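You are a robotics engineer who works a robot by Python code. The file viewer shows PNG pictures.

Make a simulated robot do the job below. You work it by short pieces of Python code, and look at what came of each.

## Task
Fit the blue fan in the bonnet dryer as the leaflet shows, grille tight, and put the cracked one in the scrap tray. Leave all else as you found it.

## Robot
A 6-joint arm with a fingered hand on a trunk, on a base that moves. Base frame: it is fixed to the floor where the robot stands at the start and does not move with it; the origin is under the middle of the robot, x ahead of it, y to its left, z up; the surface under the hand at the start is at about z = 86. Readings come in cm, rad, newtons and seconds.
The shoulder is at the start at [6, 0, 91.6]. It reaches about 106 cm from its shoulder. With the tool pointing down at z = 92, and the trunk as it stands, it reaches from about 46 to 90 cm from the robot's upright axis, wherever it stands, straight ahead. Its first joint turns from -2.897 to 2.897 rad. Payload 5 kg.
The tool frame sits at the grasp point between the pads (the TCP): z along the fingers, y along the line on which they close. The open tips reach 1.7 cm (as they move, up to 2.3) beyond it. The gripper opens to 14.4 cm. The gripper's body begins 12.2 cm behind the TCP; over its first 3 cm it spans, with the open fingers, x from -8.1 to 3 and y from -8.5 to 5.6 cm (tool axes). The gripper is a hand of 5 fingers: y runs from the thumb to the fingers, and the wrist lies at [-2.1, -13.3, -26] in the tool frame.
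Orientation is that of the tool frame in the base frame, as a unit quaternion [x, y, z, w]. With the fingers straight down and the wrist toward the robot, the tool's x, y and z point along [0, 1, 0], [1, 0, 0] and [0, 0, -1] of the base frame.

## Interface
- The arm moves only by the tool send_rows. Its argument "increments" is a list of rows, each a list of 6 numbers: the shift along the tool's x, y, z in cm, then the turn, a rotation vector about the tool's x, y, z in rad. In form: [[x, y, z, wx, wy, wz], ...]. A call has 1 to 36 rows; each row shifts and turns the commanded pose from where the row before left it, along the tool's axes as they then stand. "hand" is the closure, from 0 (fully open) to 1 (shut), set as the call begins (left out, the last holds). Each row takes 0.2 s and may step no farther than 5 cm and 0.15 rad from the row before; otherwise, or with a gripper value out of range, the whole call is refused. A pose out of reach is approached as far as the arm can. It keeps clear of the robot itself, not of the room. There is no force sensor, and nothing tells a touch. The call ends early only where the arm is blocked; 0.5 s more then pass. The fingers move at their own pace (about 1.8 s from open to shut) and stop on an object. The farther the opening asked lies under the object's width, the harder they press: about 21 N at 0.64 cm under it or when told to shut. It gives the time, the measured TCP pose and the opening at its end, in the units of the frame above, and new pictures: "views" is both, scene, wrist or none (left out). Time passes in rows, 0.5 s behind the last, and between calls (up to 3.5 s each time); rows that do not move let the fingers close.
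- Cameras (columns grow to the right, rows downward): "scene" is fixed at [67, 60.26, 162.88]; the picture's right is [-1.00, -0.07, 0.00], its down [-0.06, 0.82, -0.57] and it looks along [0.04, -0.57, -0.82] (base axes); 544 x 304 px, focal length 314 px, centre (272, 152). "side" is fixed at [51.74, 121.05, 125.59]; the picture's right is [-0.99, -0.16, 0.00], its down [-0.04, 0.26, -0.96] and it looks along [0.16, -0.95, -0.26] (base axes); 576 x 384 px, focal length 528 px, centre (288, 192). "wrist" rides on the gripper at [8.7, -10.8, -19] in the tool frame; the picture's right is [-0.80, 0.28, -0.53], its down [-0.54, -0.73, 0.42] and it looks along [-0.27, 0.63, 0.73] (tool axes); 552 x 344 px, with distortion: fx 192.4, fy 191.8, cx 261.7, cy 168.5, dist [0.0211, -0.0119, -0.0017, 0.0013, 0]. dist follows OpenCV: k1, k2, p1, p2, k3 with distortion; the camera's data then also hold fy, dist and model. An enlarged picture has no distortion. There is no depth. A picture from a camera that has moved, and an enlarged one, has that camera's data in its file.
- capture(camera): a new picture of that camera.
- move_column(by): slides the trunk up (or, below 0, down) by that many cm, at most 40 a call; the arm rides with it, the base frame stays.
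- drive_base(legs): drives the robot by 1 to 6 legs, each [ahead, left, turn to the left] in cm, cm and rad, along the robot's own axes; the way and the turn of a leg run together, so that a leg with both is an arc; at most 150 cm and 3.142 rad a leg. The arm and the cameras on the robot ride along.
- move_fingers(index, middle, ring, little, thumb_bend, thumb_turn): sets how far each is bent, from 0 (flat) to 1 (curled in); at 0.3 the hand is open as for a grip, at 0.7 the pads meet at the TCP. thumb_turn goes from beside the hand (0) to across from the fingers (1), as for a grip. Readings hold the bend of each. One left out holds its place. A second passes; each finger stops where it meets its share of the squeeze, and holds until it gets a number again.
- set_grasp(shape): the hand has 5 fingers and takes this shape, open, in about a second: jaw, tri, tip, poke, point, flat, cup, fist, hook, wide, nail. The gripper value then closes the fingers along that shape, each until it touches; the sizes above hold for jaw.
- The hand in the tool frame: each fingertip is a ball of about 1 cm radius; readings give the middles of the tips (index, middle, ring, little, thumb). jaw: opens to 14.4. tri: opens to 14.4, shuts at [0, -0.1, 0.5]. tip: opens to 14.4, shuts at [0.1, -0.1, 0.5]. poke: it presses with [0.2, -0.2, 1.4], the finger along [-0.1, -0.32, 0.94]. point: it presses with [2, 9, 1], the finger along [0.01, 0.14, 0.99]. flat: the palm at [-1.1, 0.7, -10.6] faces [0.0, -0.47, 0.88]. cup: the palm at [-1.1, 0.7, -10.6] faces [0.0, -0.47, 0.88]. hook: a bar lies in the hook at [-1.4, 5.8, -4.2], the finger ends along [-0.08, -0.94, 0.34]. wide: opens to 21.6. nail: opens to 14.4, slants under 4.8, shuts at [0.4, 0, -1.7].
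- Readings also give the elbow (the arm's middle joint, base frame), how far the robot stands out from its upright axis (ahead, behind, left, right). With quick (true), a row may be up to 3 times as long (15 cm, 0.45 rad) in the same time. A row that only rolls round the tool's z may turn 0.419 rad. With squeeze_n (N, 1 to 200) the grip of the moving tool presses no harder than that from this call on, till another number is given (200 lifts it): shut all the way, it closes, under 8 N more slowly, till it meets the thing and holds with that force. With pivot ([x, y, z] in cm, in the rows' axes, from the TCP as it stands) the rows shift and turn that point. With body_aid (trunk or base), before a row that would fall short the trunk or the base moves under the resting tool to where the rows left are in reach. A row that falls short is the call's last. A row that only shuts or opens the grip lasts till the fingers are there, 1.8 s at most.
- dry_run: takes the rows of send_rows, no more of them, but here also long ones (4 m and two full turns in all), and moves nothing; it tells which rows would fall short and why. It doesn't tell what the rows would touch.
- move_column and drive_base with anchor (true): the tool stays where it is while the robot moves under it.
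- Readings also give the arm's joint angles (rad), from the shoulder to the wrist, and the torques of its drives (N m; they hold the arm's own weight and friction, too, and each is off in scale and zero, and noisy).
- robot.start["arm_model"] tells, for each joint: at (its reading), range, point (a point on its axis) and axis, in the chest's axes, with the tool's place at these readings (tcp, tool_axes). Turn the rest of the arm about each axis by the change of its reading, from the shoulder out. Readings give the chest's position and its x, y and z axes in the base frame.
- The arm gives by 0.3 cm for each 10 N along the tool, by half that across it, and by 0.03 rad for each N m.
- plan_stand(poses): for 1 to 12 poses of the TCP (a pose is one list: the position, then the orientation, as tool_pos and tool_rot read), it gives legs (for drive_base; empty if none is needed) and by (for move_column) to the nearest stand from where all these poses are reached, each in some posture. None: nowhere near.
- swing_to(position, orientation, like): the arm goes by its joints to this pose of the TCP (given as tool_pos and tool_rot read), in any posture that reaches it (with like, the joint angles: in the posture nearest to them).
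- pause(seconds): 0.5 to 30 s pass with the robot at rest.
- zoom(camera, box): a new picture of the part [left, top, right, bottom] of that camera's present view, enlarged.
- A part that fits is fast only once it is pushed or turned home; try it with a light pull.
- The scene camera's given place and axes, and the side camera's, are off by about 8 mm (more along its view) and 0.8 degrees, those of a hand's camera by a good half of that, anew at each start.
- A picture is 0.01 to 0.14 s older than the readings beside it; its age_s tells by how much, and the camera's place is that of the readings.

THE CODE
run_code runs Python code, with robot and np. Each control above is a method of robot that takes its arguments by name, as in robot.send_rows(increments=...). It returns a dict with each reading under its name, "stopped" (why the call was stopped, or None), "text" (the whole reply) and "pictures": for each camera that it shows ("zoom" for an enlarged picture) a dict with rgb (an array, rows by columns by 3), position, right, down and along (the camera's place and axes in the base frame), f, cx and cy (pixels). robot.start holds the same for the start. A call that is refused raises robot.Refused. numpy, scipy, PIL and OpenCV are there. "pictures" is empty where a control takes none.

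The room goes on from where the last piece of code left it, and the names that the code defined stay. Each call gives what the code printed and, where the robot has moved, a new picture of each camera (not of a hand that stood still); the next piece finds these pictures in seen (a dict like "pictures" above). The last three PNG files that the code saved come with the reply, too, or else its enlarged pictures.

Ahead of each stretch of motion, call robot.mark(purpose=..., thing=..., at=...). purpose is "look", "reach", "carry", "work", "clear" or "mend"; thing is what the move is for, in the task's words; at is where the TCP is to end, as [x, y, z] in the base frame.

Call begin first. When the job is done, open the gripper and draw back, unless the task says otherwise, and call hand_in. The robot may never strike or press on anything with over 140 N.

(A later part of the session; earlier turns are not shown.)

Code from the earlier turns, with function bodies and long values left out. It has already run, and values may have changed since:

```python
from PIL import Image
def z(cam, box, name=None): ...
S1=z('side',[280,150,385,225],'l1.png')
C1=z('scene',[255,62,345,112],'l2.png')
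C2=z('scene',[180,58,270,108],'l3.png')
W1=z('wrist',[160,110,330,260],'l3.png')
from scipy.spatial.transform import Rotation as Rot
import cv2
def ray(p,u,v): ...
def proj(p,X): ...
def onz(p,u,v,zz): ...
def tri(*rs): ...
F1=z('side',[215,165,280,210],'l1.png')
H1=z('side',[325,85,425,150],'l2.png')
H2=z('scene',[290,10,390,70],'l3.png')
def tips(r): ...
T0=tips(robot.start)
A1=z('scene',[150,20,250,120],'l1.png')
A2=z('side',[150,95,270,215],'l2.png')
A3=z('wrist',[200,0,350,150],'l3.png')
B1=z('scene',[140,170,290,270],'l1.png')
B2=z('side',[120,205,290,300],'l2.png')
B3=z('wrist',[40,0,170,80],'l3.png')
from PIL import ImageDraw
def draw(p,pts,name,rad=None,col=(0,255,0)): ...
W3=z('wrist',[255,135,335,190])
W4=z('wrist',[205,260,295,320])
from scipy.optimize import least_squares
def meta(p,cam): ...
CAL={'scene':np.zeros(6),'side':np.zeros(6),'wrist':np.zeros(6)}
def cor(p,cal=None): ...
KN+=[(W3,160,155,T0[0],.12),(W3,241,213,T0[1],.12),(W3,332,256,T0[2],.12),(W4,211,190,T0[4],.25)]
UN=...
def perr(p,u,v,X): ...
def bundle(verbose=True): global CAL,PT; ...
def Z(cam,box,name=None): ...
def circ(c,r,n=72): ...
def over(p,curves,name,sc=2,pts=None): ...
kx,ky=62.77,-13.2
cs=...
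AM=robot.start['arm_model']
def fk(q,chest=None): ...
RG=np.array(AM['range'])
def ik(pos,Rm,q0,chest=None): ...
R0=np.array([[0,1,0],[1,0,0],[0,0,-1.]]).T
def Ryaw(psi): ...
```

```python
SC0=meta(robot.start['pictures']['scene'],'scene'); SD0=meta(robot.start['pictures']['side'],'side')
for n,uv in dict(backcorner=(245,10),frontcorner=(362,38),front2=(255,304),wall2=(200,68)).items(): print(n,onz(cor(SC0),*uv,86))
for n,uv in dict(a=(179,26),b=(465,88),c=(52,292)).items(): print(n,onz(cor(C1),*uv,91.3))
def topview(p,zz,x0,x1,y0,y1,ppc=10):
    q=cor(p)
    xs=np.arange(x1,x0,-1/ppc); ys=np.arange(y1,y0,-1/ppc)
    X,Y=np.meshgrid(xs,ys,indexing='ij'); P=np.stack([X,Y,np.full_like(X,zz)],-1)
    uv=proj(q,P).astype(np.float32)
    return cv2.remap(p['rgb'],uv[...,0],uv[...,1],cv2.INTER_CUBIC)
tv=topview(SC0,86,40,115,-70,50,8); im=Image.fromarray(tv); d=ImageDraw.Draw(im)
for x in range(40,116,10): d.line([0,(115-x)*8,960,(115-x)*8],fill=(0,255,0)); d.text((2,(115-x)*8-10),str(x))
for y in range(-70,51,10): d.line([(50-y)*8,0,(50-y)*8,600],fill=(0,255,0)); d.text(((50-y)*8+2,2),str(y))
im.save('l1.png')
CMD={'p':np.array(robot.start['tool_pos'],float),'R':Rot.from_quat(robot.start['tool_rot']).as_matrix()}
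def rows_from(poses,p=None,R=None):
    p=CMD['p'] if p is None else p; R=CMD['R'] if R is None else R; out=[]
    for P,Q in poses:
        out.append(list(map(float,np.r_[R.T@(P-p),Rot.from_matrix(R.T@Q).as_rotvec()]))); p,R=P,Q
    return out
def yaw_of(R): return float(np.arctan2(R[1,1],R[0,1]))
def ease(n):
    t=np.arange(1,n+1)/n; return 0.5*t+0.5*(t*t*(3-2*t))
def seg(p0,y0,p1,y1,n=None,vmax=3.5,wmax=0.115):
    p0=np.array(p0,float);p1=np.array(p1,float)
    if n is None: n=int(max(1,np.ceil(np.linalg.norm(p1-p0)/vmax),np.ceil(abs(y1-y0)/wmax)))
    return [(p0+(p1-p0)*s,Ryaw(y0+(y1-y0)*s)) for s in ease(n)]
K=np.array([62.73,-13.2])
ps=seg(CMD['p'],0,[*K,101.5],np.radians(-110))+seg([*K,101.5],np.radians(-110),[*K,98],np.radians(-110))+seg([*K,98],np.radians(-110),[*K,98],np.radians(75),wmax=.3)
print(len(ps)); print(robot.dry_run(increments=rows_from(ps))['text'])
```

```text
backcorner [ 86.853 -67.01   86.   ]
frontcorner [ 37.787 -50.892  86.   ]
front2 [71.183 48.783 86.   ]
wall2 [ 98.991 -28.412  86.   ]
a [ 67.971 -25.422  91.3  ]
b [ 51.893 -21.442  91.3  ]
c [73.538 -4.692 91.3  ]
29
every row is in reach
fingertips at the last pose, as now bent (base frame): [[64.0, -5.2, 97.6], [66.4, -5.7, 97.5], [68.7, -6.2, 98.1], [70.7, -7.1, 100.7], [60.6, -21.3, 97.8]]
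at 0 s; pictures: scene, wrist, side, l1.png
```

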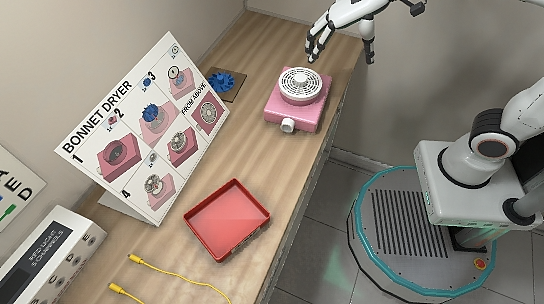

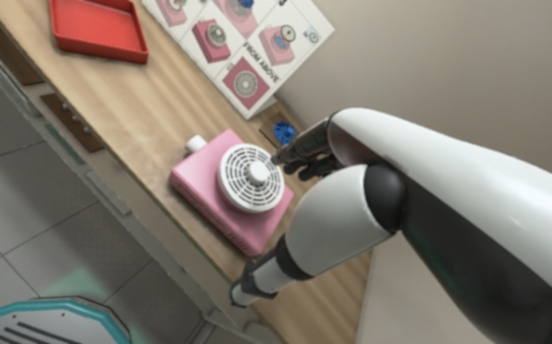

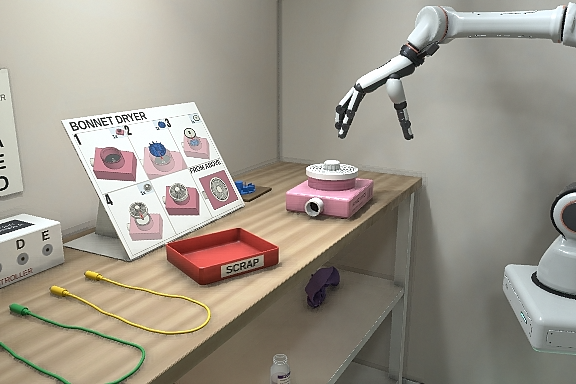

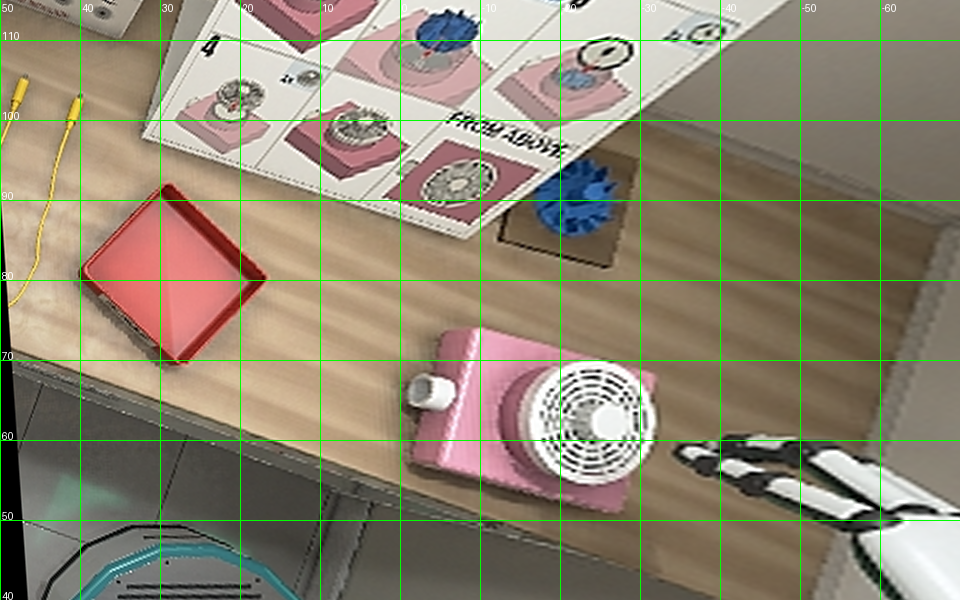

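```python
LAST={}
def show(r):
    LAST.update(r)
    R=Rot.from_quat(r['tool_rot']).as_matrix()
    tilt=Rot.from_matrix(R@CMD['R'].T).as_rotvec()
    print('t',r['clock'],'stop',r['stopped'],'pos',r['tool_pos'],'yaw',round(np.degrees(yaw_of(R)),1),'err',np.array(r['tool_pos'])-CMD['p'],'rot err',tilt,'w',r['width'])
    print('  tips',r['fingertips'],'bend',r['bend']); print('  q',r['joint angles'],'tau',r['joint torques'],'chest',r['chest position'])
def go(poses,hand=None,views=None,**kw):
    a=dict(increments=rows_from(poses)); a.update(kw)
    if hand is not None: a['hand']=hand
    if views: a['views']=views
    r=robot.send_rows(**a)
    CMD['p'],CMD['R']=poses[-1][0].copy(),poses[-1][1].copy()
    show(r)
    if r['stopped']: print(r['text'])
    return r
def hold(n=1): return [(CMD['p'].copy(),CMD['R'].copy())]*n
def cy(): return yaw_of(CMD['R'])
robot.mark(purpose='reach',thing='grille knob',at=[62.73,-13.2,98.0])
r=robot.set_grasp(shape='tri'); show(r)
r=go(seg(CMD['p'],0,[*K,101.5],np.radians(-110)),hand=0.55)
T1=tips(r); print(T1)
a=Z('side',[295,125,375,190]); b=Z('scene',[260,45,345,110]); c=Z('wrist',[200,120,340,230])
cs=[circ([*K,97.5],1.95),circ([*K,95.75],6.75)]
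over(a,cs,'l1.png',pts=T1); over(b,cs,'l2.png',pts=T1); over(c,cs,'l3.png',pts=T1)
```

```text
t 0.9 stop None pos [52.17, -13.15, 105.37] yaw -0.2 err [-0.01 -0.01  0.02] rot err [ 0.     0.    -0.003] w 14.31
  tips [[1.15, 8.17, 0.52], [-1.15, 8.22, 0.66], [-3.59, -1.02, -7.54], [-5.12, -1.28, -8.08], [-0.04, -8.33, 0.36]] bend [0.3, 0.3, 0.94, 0.93, 0.31, 0.97]
  q [0.436, -0.244, 0.0, 1.799, -0.021, 1.183, -0.845] tau [-0.14, -16.6, 0.24, -21.69, 0.9, -2.12, 0.22] chest [-0.01, 0.01, 91.6]
t 5.5 stop None pos [62.84, -13.37, 101.35] yaw -109.8 err [ 0.11 -0.17 -0.15] rot err [-0.002 -0.002  0.003] w 6.4
  tips [[1.19, 4.18, 0.67], [-1.21, 4.28, 0.57], [-3.5, -0.95, -7.87], [-5.1, -1.24, -8.8], [0.01, -4.4, 0.42]] bend [0.52, 0.52, 0.95, 0.96, 0.53, 1.0]
  q [0.002, 0.431, 0.0, 1.103, -1.443, 2.269, 1.009] tau [0.22, -32.32, 0.3, -17.62, -1.49, -1.81, 0.25] chest [0.08, 0.09, 91.58]
[[ 62.544 -17.707 100.69 ]
 [ 60.252 -16.988 100.784]
 [ 59.856 -11.272 109.21 ]
 [ 58.448 -10.455 110.136]
 [ 64.341  -9.235 100.923]]
at 5 s; pictures: scene, wrist, side, l1.png, l2.png, l3.png
```

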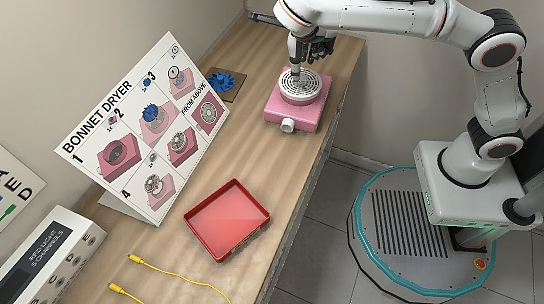

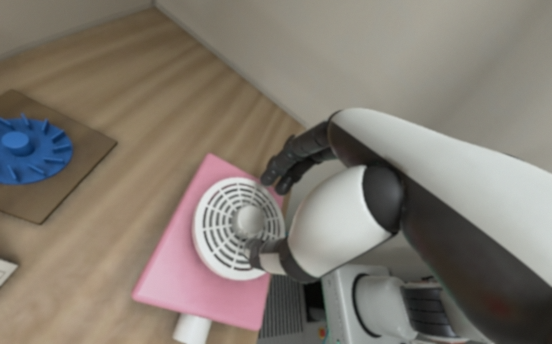

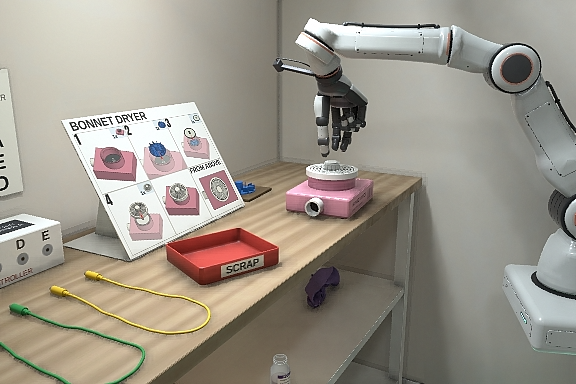

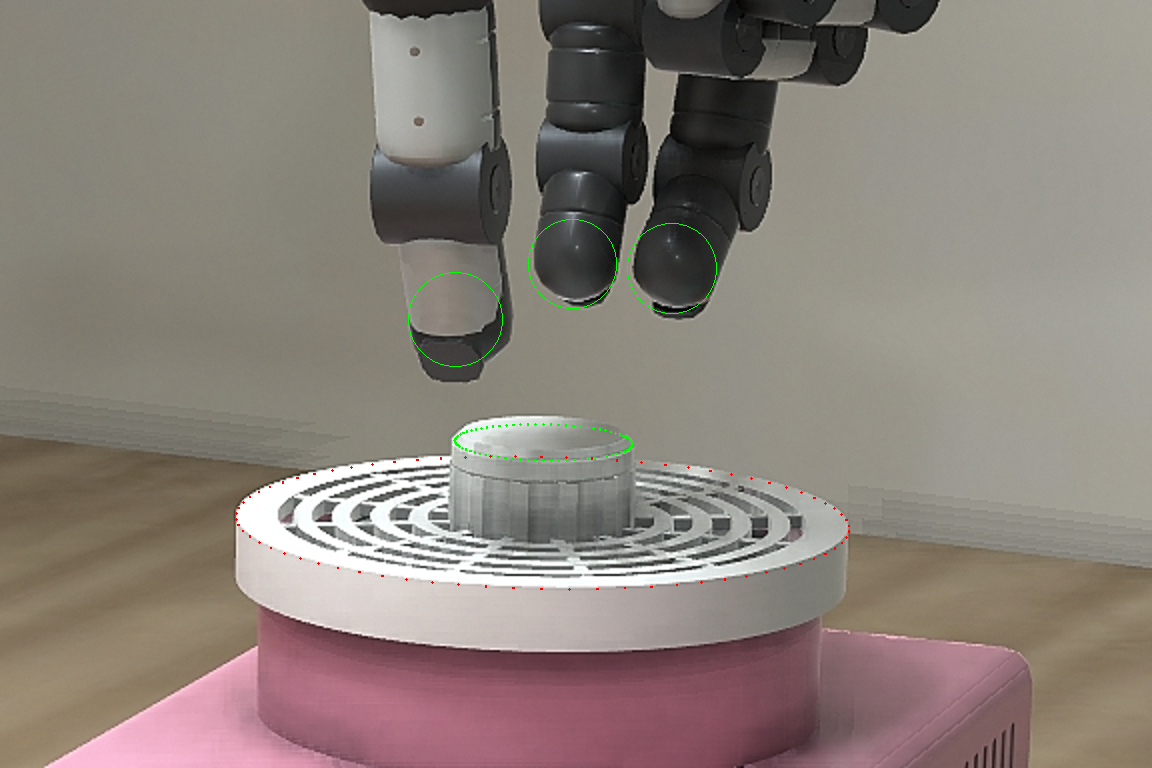

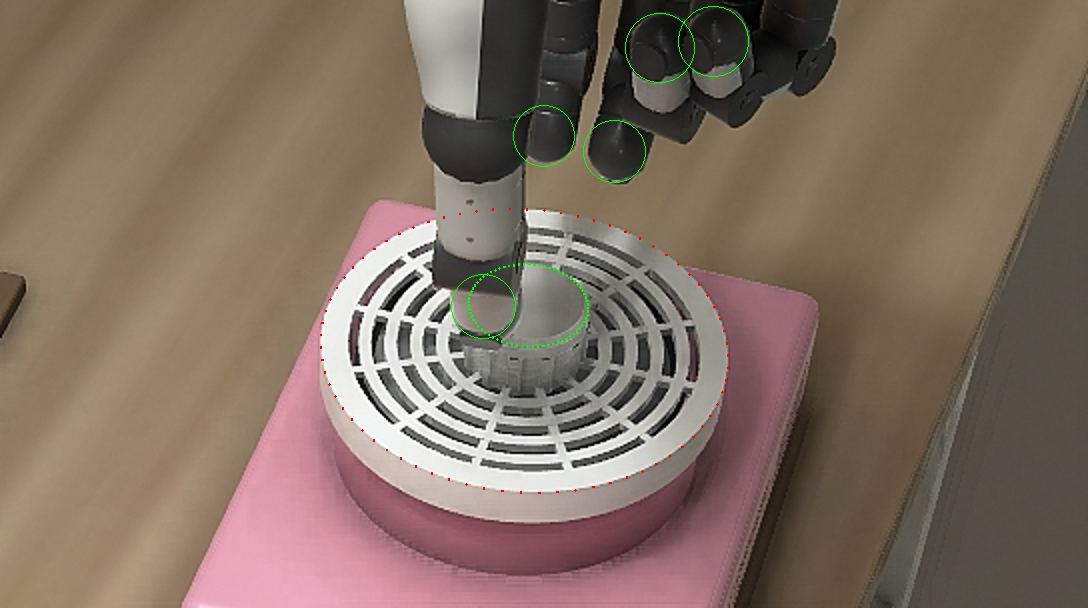

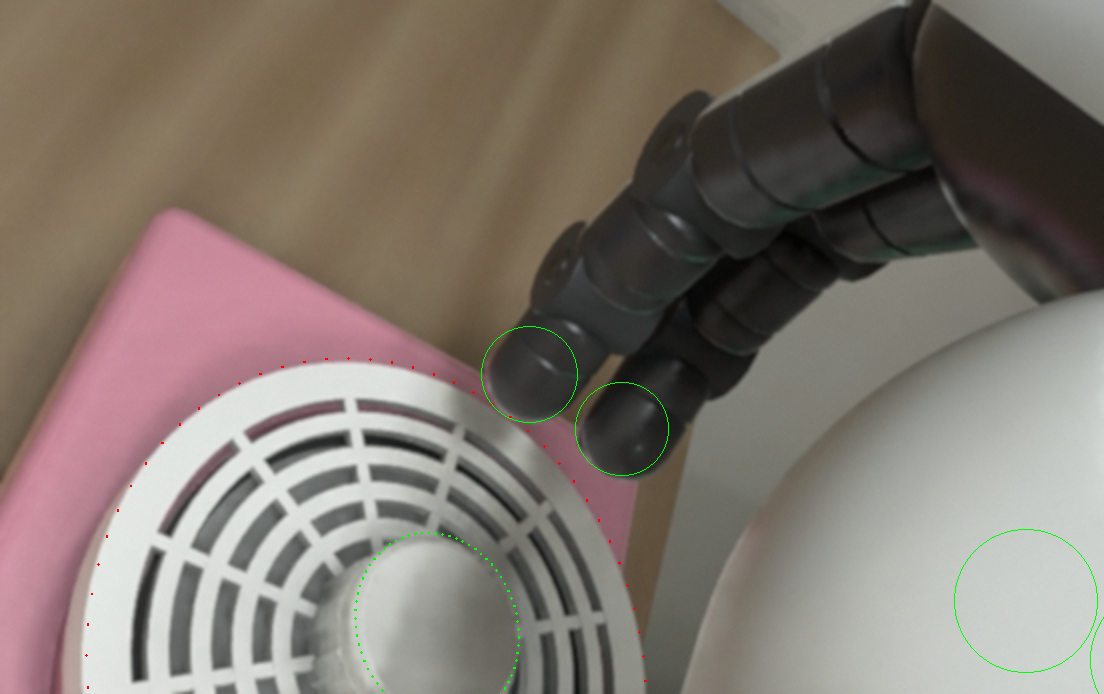

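```python
FAN1=Z('wrist',[0,80,130,230])
Wk=Z('wrist',[120,140,300,344])
Kc=K+np.array([-0.05,0.08])
r=go(seg(CMD['p'],cy(),[*Kc,97.65],cy(),n=4))
r=go(hold(1),hand=1.0)
print(tips(r))
a=Z('side',[295,140,375,205]); over(a,cs,'l1.png',pts=tips(r))
b=Z('wrist',[180,130,340,270]); over(b,cs,'l2.png',pts=tips(r))
```

```text
t 6.6 stop None pos [62.58, -13.2, 97.61] yaw -109.8 err [-0.1  -0.08 -0.04] rot err [-0.002 -0.002  0.003] w 6.4
  tips [[1.19, 4.18, 0.67], [-1.21, 4.28, 0.57], [-3.5, -0.95, -7.87], [-5.1, -1.24, -8.8], [0.01, -4.4, 0.42]] bend [0.52, 0.52, 0.95, 0.96, 0.53, 1.0]
  q [-0.002, 0.414, 0.0, 1.22, -1.351, 2.14, 1.148] tau [-0.05, -32.57, 0.12, -17.86, -1.49, -1.48, 0.3] chest [0.08, 0.1, 91.58]
t 8.7 stop None pos [62.61, -13.19, 97.59] yaw -109.9 err [-0.07 -0.07 -0.06] rot err [0.    0.    0.001] w 3.03
  tips [[1.34, 2.38, 0.59], [-1.35, 2.22, 0.44], [-3.52, -1.03, -8.69], [-5.06, -1.02, -9.52], [0.04, -3.0, 0.45]] bend [0.62, 0.64, 0.99, 1.0, 0.6, 1.0]
  q [0.0, 0.415, 0.0, 1.218, -1.351, 2.142, 1.148] tau [1.28, -32.58, 0.27, -18.48, -1.94, -2.0, 0.32] chest [0.08, 0.11, 91.57]
[[ 63.059 -15.884  97.   ]
 [ 60.584 -14.817  97.15 ]
 [ 59.652 -11.022 106.28 ]
 [ 58.2   -10.507 107.11 ]
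 [ 63.67  -10.383  97.14 ]]
at 9 s; pictures: scene, wrist, side, l1.png, l2.png
```

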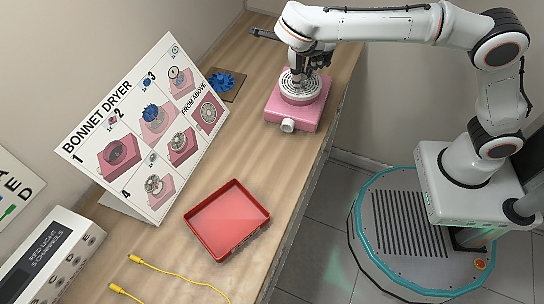

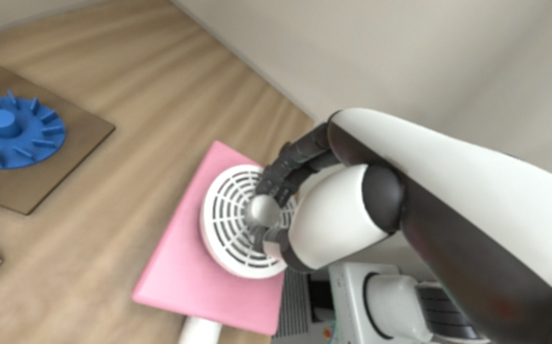

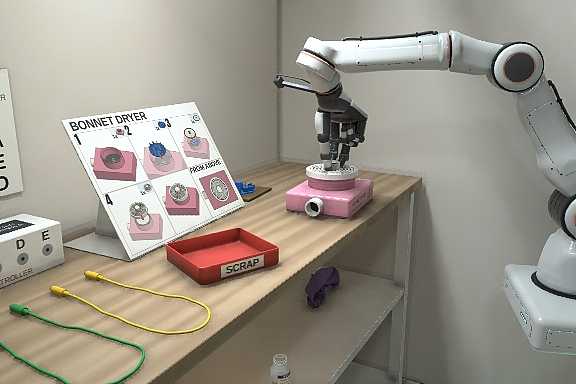

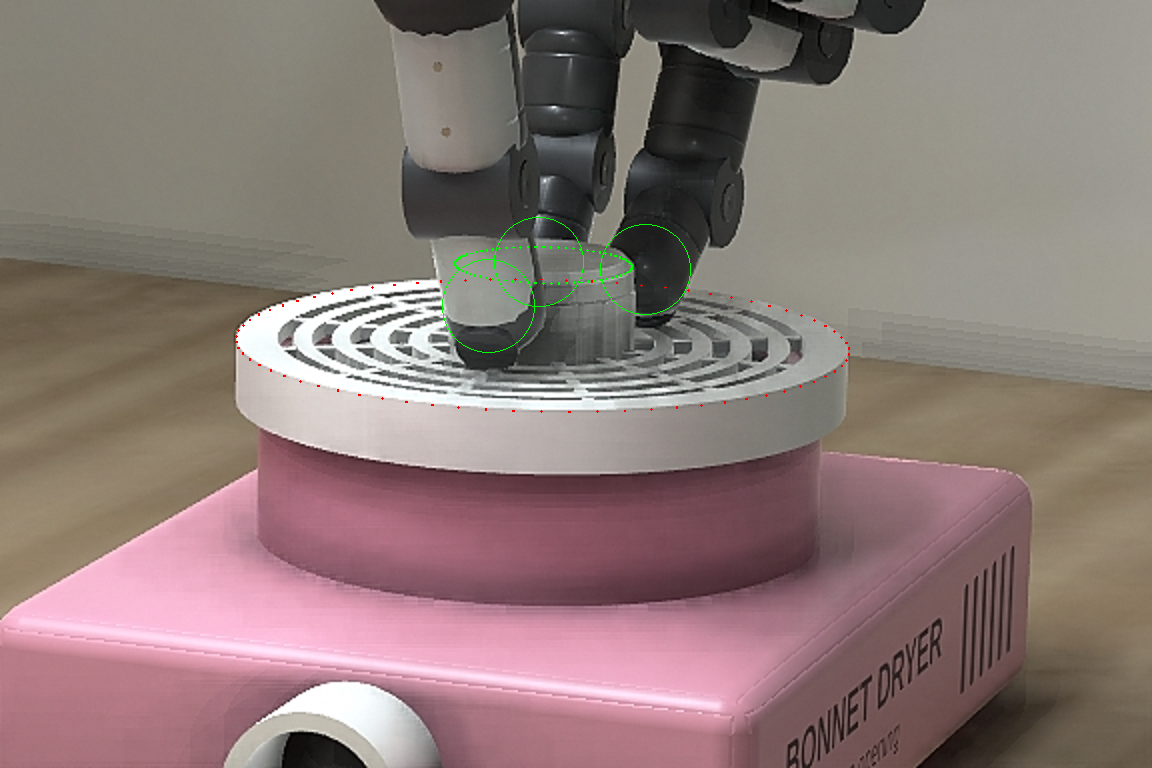

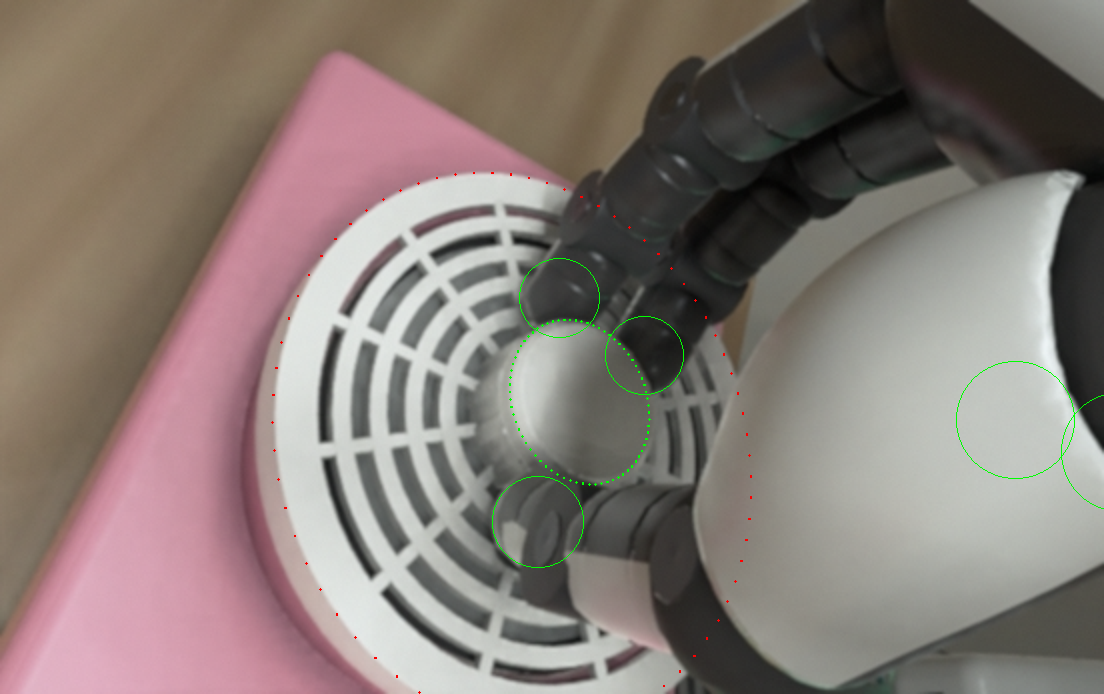

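```python
def turn_poses(dpsi,dz=0,piv=(0,0),n=None,wmax=0.115):
    p0=CMD['p'].copy(); R0_=CMD['R'].copy(); c=p0+R0_@np.array([piv[0],piv[1],0])
    n=n or int(np.ceil(abs(dpsi)/wmax)); out=[]
    for s in ease(n):
        Rz=Rot.from_euler('z',dpsi*s).as_matrix()
        out.append((c+Rz@(p0-c)+[0,0,dz*s],Rz@R0_))
    return out
def grille_view(name,zz=95.75,extra=None):
    p=Z('scene',[250,55,350,140])
    tv=topview(p,zz,K[0]-9,K[0]+9,K[1]-9,K[1]+9,30)
    tv2=topview(p,91.3,K[0]-18,K[0]+18,K[1]-18,K[1]+18,15)
    im=Image.fromarray(np.hstack([tv[:540,:540],tv2[:540,:540]])); d=ImageDraw.Draw(im)
    for a in np.radians(np.arange(0,360,30)+SPK0):
        d.line([270-150*np.sin(a)*1.25,270-150*np.cos(a)*1.25,270-215*np.sin(a),270-215*np.cos(a)],fill=(255,0,0))
    for X in HC:
        u=540+(K[1]+18-X[1])*15; v=(K[0]+18-X[0])*15; d.ellipse([u-3,v-3,u+3,v+3],outline=(0,255,0))
    if name: im.save(name)
    return p
def spoke_angle(p,zz=95.75,c=None):
    c=K if c is None else c
    q=cor(p); a=np.radians(np.arange(0,360,0.5)); g=cv2.cvtColor(p['rgb'],cv2.COLOR_RGB2GRAY).astype(np.float32); acc=0
    for rr in np.arange(3.2,5.8,0.05):
        P=np.stack([c[0]+rr*np.cos(a),c[1]+rr*np.sin(a),0*a+zz],1); uv=proj(q,P).astype(np.float32)
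        acc=acc+cv2.remap(g,uv[None,:,0],uv[None,:,1],cv2.INTER_LINEAR)[0]
    from scipy.ndimage import median_filter
    h=np.clip(acc-median_filter(acc,31,mode='wrap'),0,None); h=np.minimum(h,np.percentile(h,95))
    f=np.sum(h*np.exp(12j*a)); return round(float(np.degrees(np.angle(f))/12%30),1), round(float(abs(f)/h.sum()),2)
SPK0=spoke_angle(C1)[0]; print('spokes start',spoke_angle(C1))
HC=[onz(cor(C1),*uv,91.3) for uv in [(179,26),(465,88),(52,292)]]
robot.mark(purpose='work',thing='grille',at=list(map(float,CMD['p'])))
PIV=(0.13,-0.1)
r=go(turn_poses(np.radians(45),0.03,PIV))
p=grille_view('l1.png'); print(spoke_angle(p))
b=Z('wrist',[180,130,340,270]); over(b,cs,'l2.png',pts=tips(r))
```

```text
spokes start (15.3, 0.92)
t 10.5 stop None pos [62.9, -13.1, 97.8] yaw -64.8 err [0.139 0.116 0.12 ] rot err [-0.004 -0.001  0.003] w 2.88
  tips [[1.34, 2.38, 0.59], [-1.29, 2.32, 0.57], [-3.59, -0.63, -9.3], [-5.17, -0.82, -10.14], [-0.08, -2.76, 0.38]] bend [0.62, 0.63, 1.0, 1.0, 0.61, 1.0]
  q [0.04, 0.117, 0.0, 1.609, -1.014, 1.374, 0.881] tau [1.73, -26.37, 0.22, -20.42, -1.86, -1.64, 0.22] chest [0.07, 0.11, 91.58]
(22.5, 0.66)
at 10 s; pictures: scene, wrist, side, l1.png, l2.png
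```

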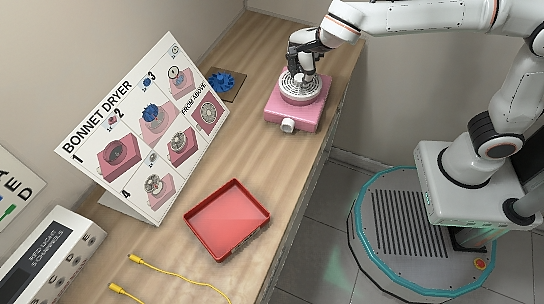

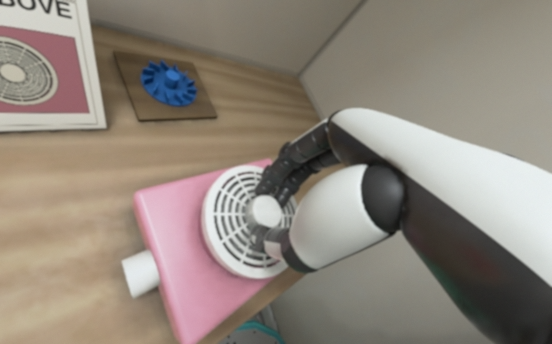

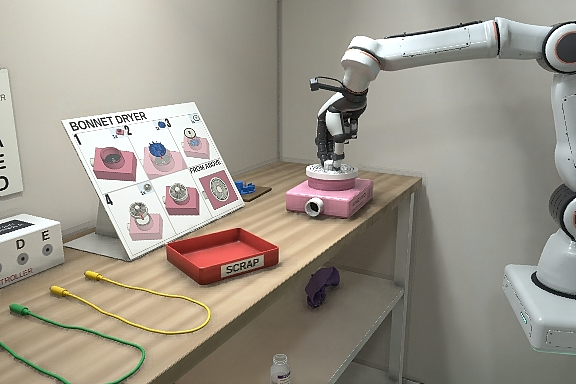

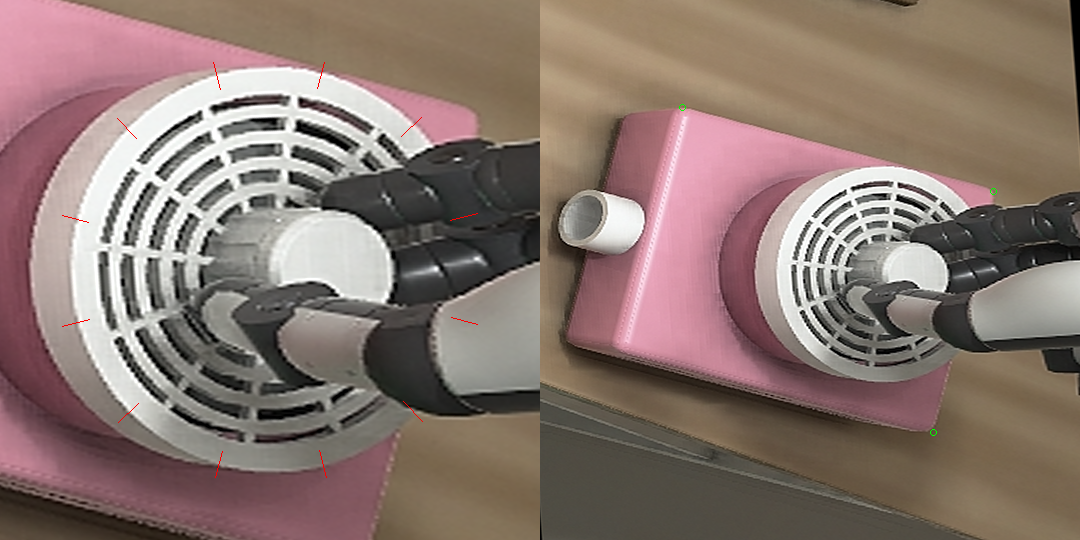

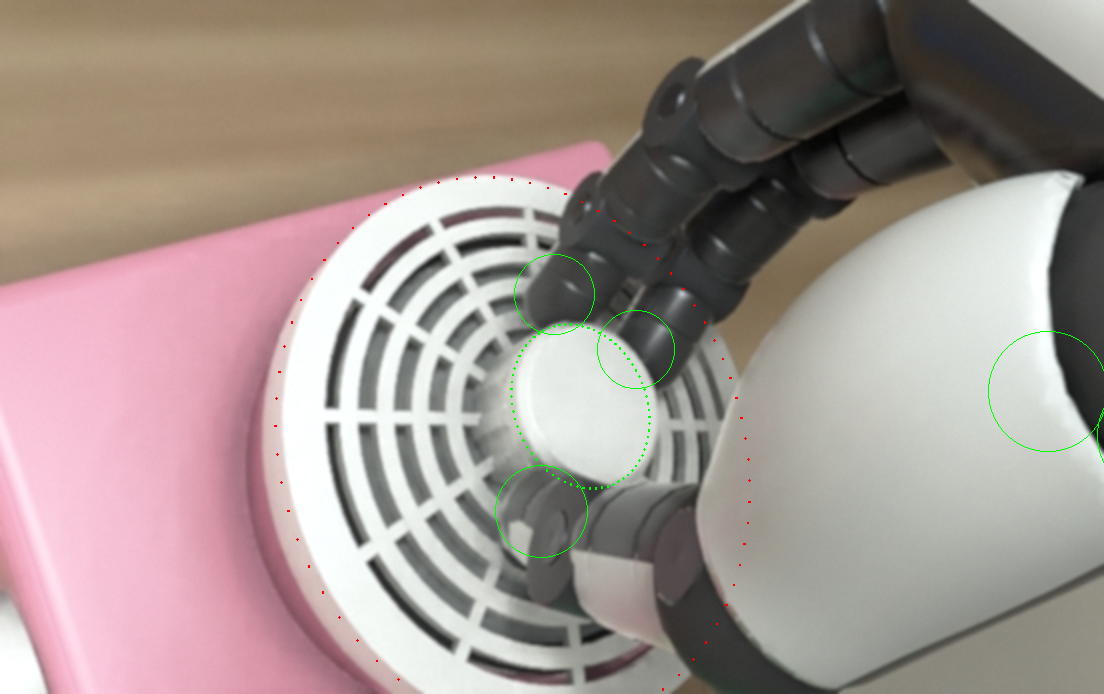

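```python
FAN2=Z('wrist',[105,40,225,130])
r=go(turn_poses(np.radians(140),0.12,(0.08,-0.05)))
p=grille_view('l1.png'); print(spoke_angle(p))
b=Z('wrist',[180,130,340,270]); over(b,cs,'l2.png',pts=tips(r))
a=Z('side',[295,140,375,205]); over(a,cs,'l3.png',pts=tips(r))
```

```text
t 15.2 stop None pos [62.99, -13.16, 97.89] yaw 74.9 err [ 0.088 -0.051  0.09 ] rot err [ 0.001 -0.008 -0.001] w 2.78
  tips [[1.34, 2.38, 0.59], [-1.16, 2.34, 0.48], [-3.59, -0.63, -9.3], [-5.17, -0.82, -10.14], [0.0, -2.82, 0.44]] bend [0.62, 0.63, 1.0, 1.0, 0.61, 1.0]
  q [0.45, 0.49, 0.0, 1.101, -0.042, 2.039, -2.419] tau [0.82, -34.58, 0.18, -19.9, 1.52, 1.43, 0.12] chest [0.08, 0.07, 91.57]
(10.7, 0.75)
at 15 s; pictures: scene, wrist, side, l1.png, l2.png, l3.png
```

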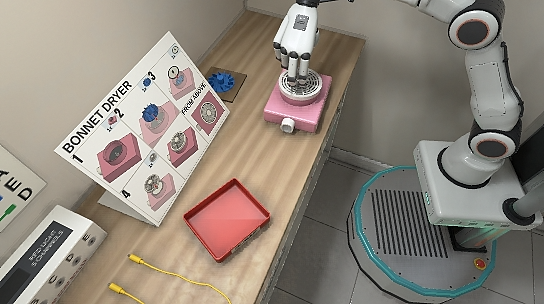

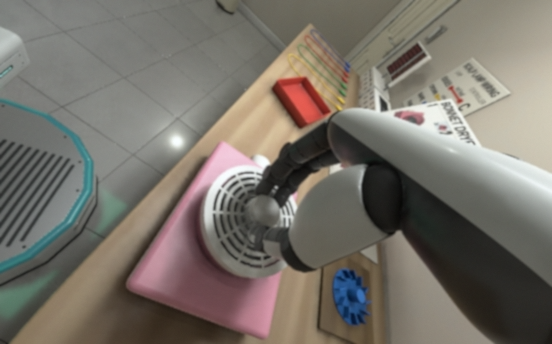

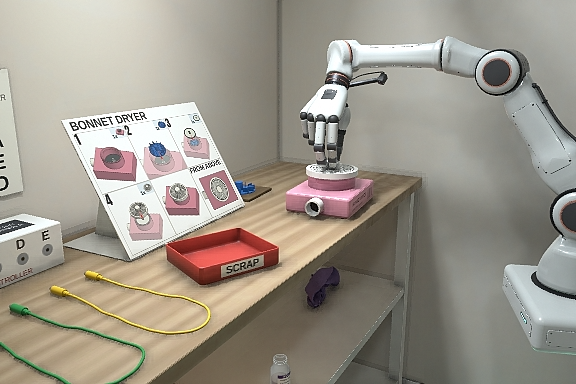

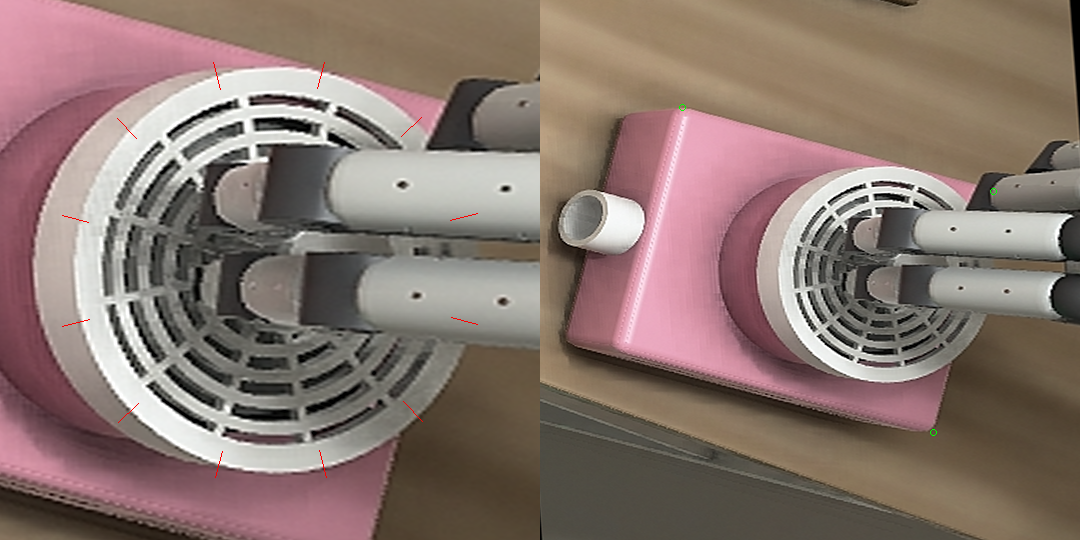

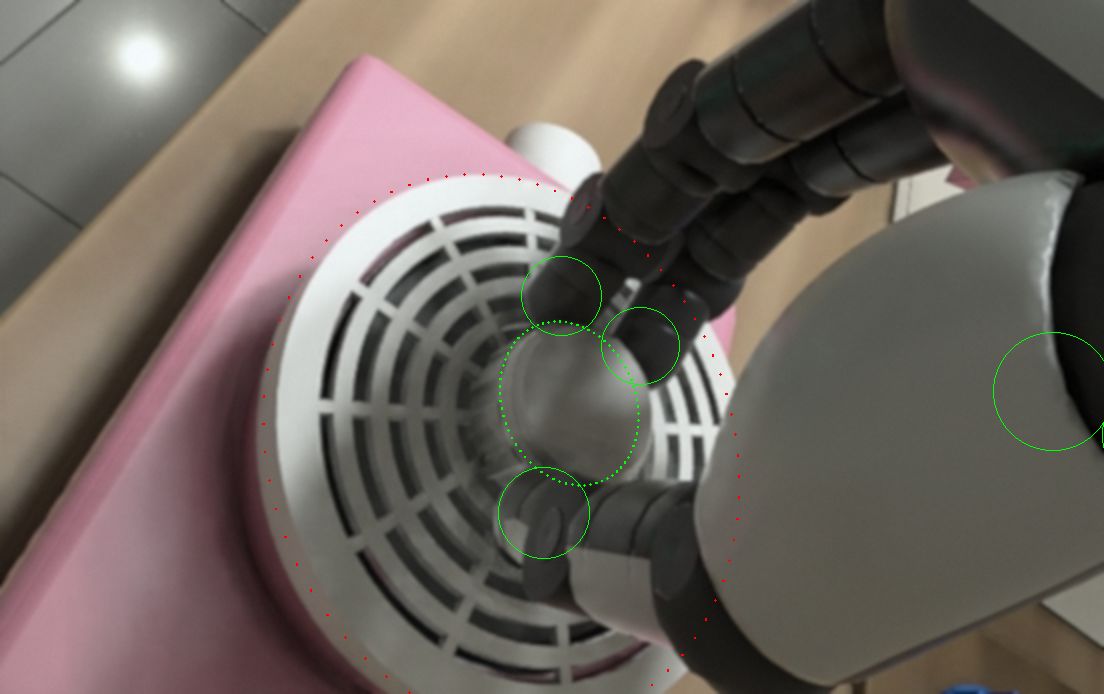

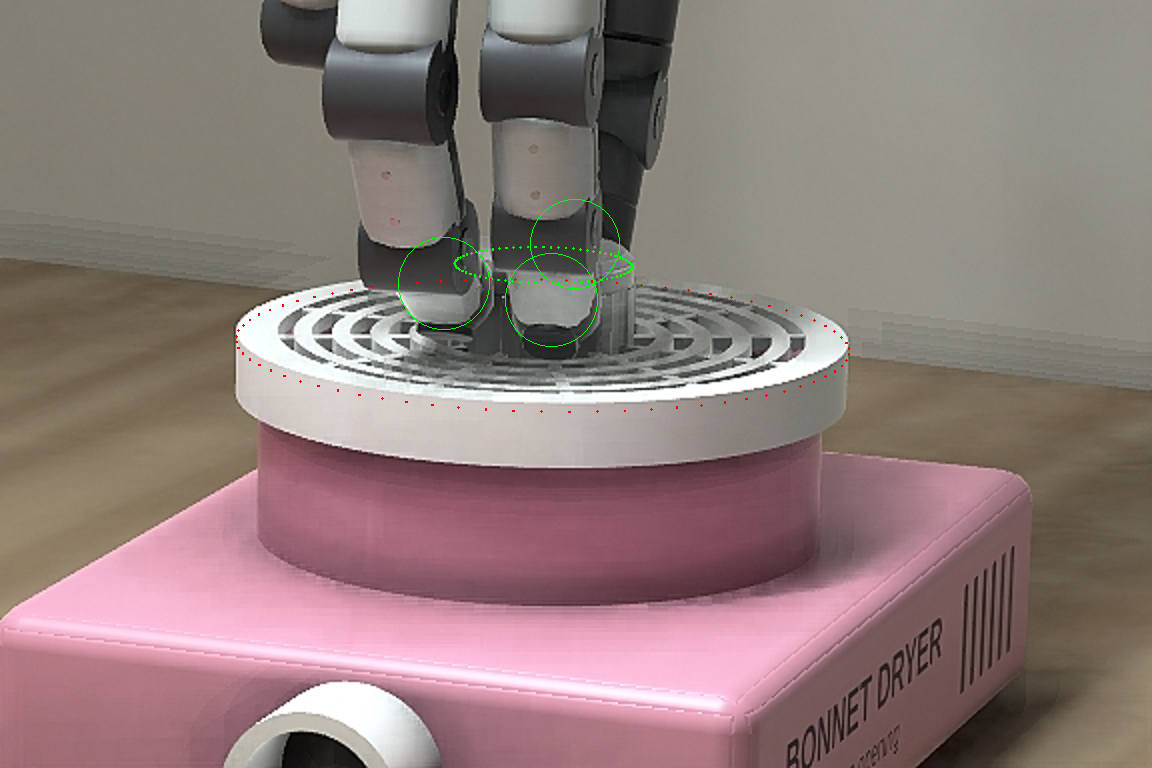

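```python
AX=np.array([62.8,-13.15]); PIV=(0.1,-0.08)
def at_axis(psi,zz,ax=None,piv=None):
    ax=AX if ax is None else ax; piv=PIV if piv is None else piv
    R=Ryaw(psi); return np.array([ax[0],ax[1],zz])-R@np.array([piv[0],piv[1],0]),R
def rewind(psi1,z1,lift=0.5,open_=0.64):
    p0=CMD['p'].copy(); y0=cy(); p1,_=at_axis(psi1,z1)
    pm=(p0+p1)/2; pm[2]=max(p0[2],z1)+lift
    n=int(np.ceil(abs(psi1-y0)/0.28))
    ps=hold(1)+[(pm,Ryaw(y0))]+[(pm,Ryaw(y0+(psi1-y0)*s)) for s in ease(n)]+[(p1,Ryaw(psi1))]
    return go(ps,hand=open_)
def rim_z(p):
    # height of the grille's lower front edge in the side camera
    q=cor(p); g=p['rgb'].astype(float); out=[]
    zs=np.arange(93.5,97.5,0.01)
    for a in np.radians(np.arange(75,116,4)):
        P=np.stack([K[0]+6.75*np.cos(a)+0*zs,K[1]+6.75*np.sin(a)+0*zs,zs],1); uv=proj(q,P).astype(np.float32)
        v=cv2.remap(p['rgb'][...,1].astype(np.float32),uv[None,:,0],uv[None,:,1],cv2.INTER_LINEAR)[0]
        dv=np.convolve(np.gradient(v),np.ones(7)/7,'same'); dv[:5]=0; dv[230:]=0
        out.append(zs[np.argmax(dv)])
    return round(float(np.median(out)),3)
print('rim start',rim_z(S1),'now',rim_z(a))
r=rewind(np.radians(-110),97.8)
r=go(hold(1),hand=1.0)
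p=grille_view(None); print(spoke_angle(p,95.9))
r=go(turn_poses(np.radians(185),0.3,PIV))
p=grille_view('l1.png',96.05); print(spoke_angle(p,96.05))
a=Z('side',[295,140,375,205]); over(a,cs,'l3.png',pts=tips(r)); print('rim',rim_z(a))
```

```text
rim start 94.4 now 94.54
t 20.0 stop None pos [62.75, -13.1, 97.89] yaw -110.0 err [0.071 0.091 0.09 ] rot err [ 0.     0.    -0.001] w 5.02
  tips [[1.26, 3.59, 0.61], [-1.16, 3.59, 0.63], [-3.48, -0.93, -7.88], [-5.29, -1.08, -8.79], [0.0, -3.64, 0.5]] bend [0.55, 0.55, 0.95, 0.96, 0.56, 1.0]
  q [-0.002, 0.419, 0.0, 1.206, -1.36, 2.155, 1.138] tau [-0.22, -32.41, 0.22, -17.47, -1.46, -1.48, 0.31] chest [0.08, 0.1, 91.57]
t 21.1 stop None pos [62.7, -13.29, 97.83] yaw -110.1 err [ 0.021 -0.099  0.03 ] rot err [ 0.     0.002 -0.003] w 3.32
  tips [[1.26, 2.43, 0.56], [-1.27, 2.46, 0.63], [-3.48, -0.93, -7.88], [-5.29, -1.08, -8.79], [0.03, -3.15, 0.39]] bend [0.61, 0.62, 0.95, 0.96, 0.59, 1.0]
  q [0.0, 0.421, 0.0, 1.204, -1.361, 2.159, 1.134] tau [-0.99, -31.55, 0.43, -18.72, -1.17, -1.05, 0.17] chest [0.08, 0.08, 91.58]
(10.7, 0.78)
t 27.4 stop None pos [63.01, -13.02, 98.22] yaw 75.1 err [0.093 0.079 0.12 ] rot err [ 0.003 -0.004  0.001] w 2.95
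  tips [[1.35, 2.32, 0.54], [-1.21, 2.19, 0.44], [-3.49, -0.67, -9.27], [-5.37, -0.7, -9.95], [0.01, -2.94, 0.43]] bend [0.62, 0.64, 1.0, 1.0, 0.6, 1.0]
  q [0.449, 0.492, 0.0, 1.094, -0.045, 2.049, -2.423] tau [-0.25, -35.34, 0.19, -17.3, 1.75, 4.12, 0.54] chest [0.26, -0.04, 91.61]
(13.7, 0.81)
rim 94.7
at 27 s; pictures: scene, wrist, side, l1.png, l3.png
```

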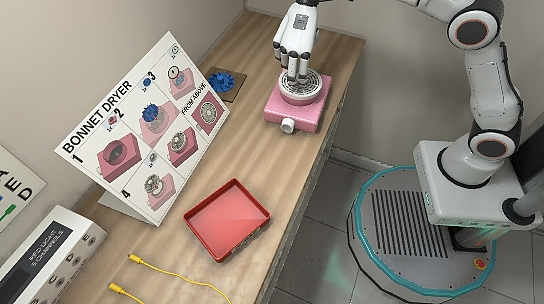

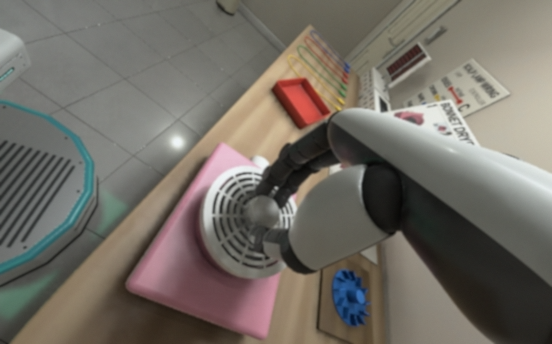

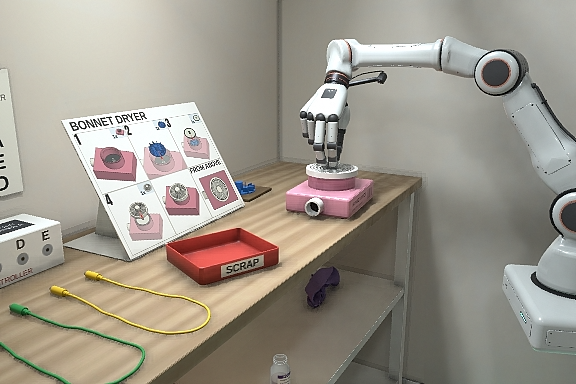

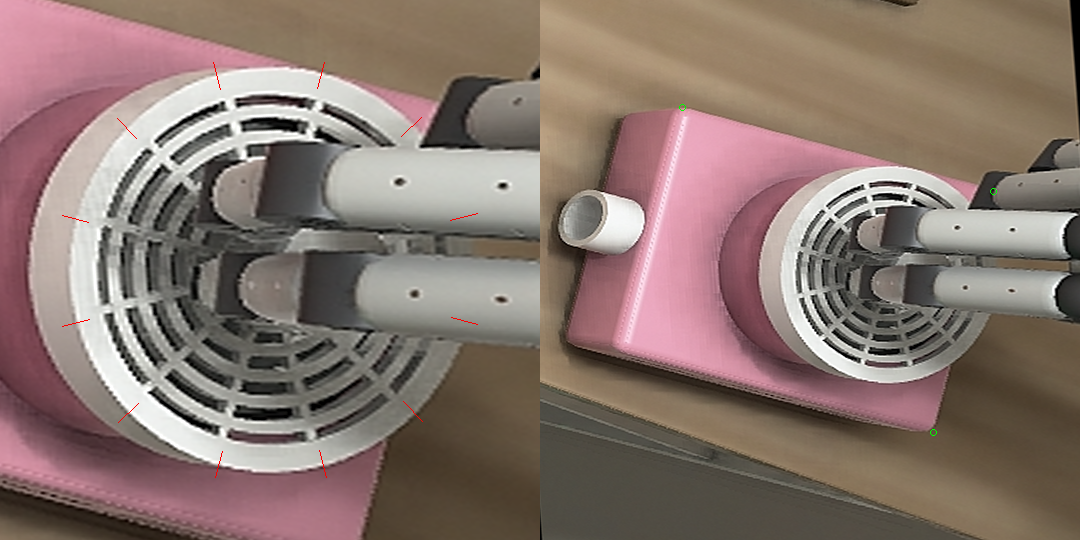

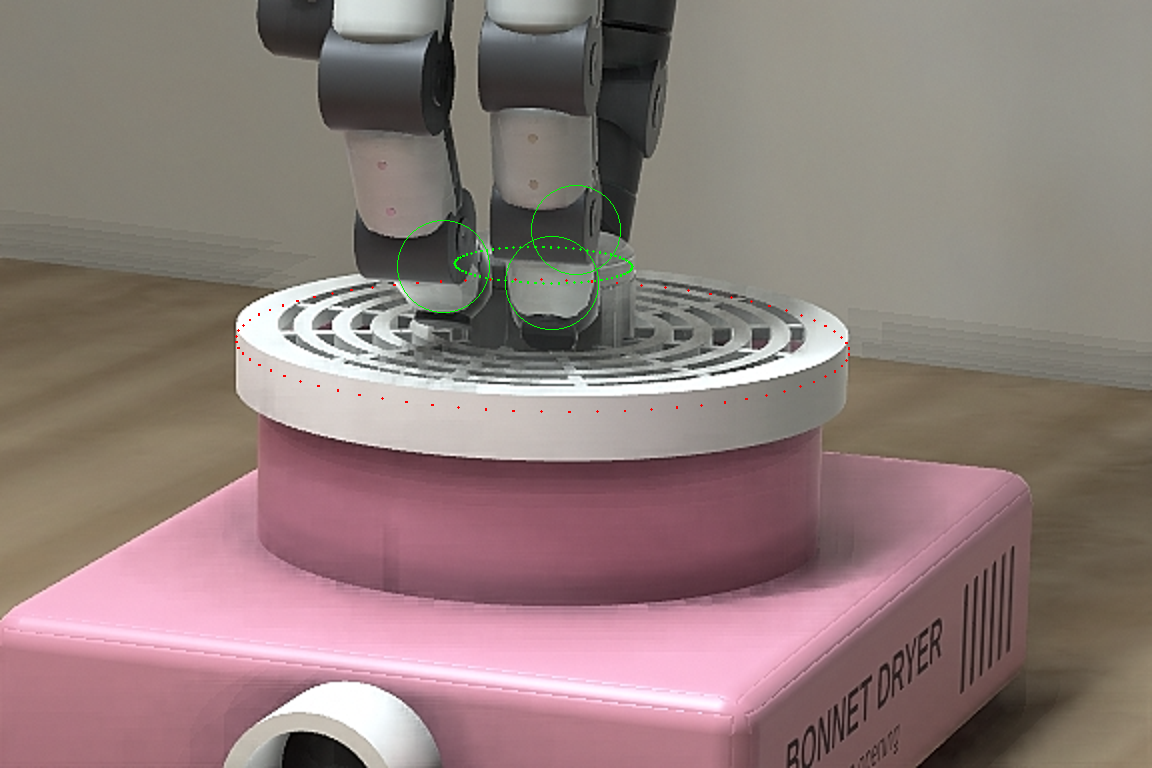

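```python
def wrench(r,tau0):
    q=np.array(r['joint angles']); idx=[0,1,3,4,5,6]; J=np.zeros((6,6)); p,R,_=fk(q)
    for k,i in enumerate(idx):
        dq=q.copy(); dq[i]+=1e-4; p2,R2,_=fk(dq)
        J[:3,k]=(p2-p)/1e-4/100; J[3:,k]=Rot.from_matrix(R2@R.T).as_rotvec()/1e-4
    dt=(np.array(r['joint torques'])-np.array(tau0))[idx]
    return np.linalg.lstsq(J[:3].T,dt,rcond=None)[0]
print('force by hand vs previous stroke end',wrench(r,[0.82,-34.58,0.18,-19.9,1.52,1.43,0.12]))
AX=np.array([62.76,-13.18]); PIV=(0.1,-0.12)
r=rewind(np.radians(-110),97.95)
r=go(hold(1),hand=1.0)
r=go(turn_poses(np.radians(185),0.35,PIV))
p=grille_view('l1.png',96.2); print(spoke_angle(p,96.2))
a=Z('side',[295,140,375,205]); over(a,cs,'l3.png',pts=tips(r)); print('rim',rim_z(a))
```

```text
force by hand vs previous stroke end [-10.684   4.685   0.142]
t 32.0 stop None pos [62.48, -13.26, 97.95] yaw -109.9 err [-0.145 -0.001  0.   ] rot err [-0.002  0.     0.001] w 5.32
  tips [[1.32, 3.49, 0.51], [-1.26, 3.58, 0.54], [-3.54, -0.99, -7.87], [-5.14, -1.26, -8.94], [0.01, -3.73, 0.47]] bend [0.56, 0.56, 0.95, 0.96, 0.55, 1.0]
  q [0.0, 0.41, 0.0, 1.216, -1.358, 2.149, 1.141] tau [0.23, -31.48, 0.21, -18.33, -1.64, -1.23, 0.26] chest [0.09, 0.07, 91.59]
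t 33.5 stop None pos [62.48, -13.31, 97.99] yaw -109.8 err [-0.145 -0.051  0.04 ] rot err [-0.004  0.001  0.003] w 3.38
  tips [[1.19, 2.48, 0.47], [-1.28, 2.2, 0.6], [-3.54, -0.99, -7.87], [-5.14, -1.26, -8.94], [0.0, -3.29, 0.42]] bend [0.62, 0.63, 0.95, 0.96, 0.58, 1.0]
  q [0.0, 0.412, 0.0, 1.213, -1.36, 2.15, 1.136] tau [-0.67, -30.96, 0.17, -18.13, -1.35, -1.22, 0.24] chest [0.08, 0.07, 91.6]
t 39.8 stop None pos [62.89, -12.94, 98.5] yaw 74.8 err [0.002 0.15  0.2  ] rot err [ 0.003 -0.006 -0.003] w 3.22
  tips [[1.19, 2.48, 0.47], [-1.23, 2.15, 0.55], [-3.47, -0.6, -9.3], [-5.19, -0.74, -10.03], [0.02, -2.87, 0.43]] bend [0.62, 0.64, 1.0, 1.0, 0.6, 1.0]
  q [0.449, 0.494, 0.0, 1.084, -0.051, 2.058, -2.421] tau [-0.48, -34.41, 0.18, -18.18, 1.7, 2.48, 0.32] chest [0.08, 0.03, 91.6]
(17.7, 0.72)
rim 95.02
at 40 s; pictures: scene, wrist, side, l1.png, l3.png
```

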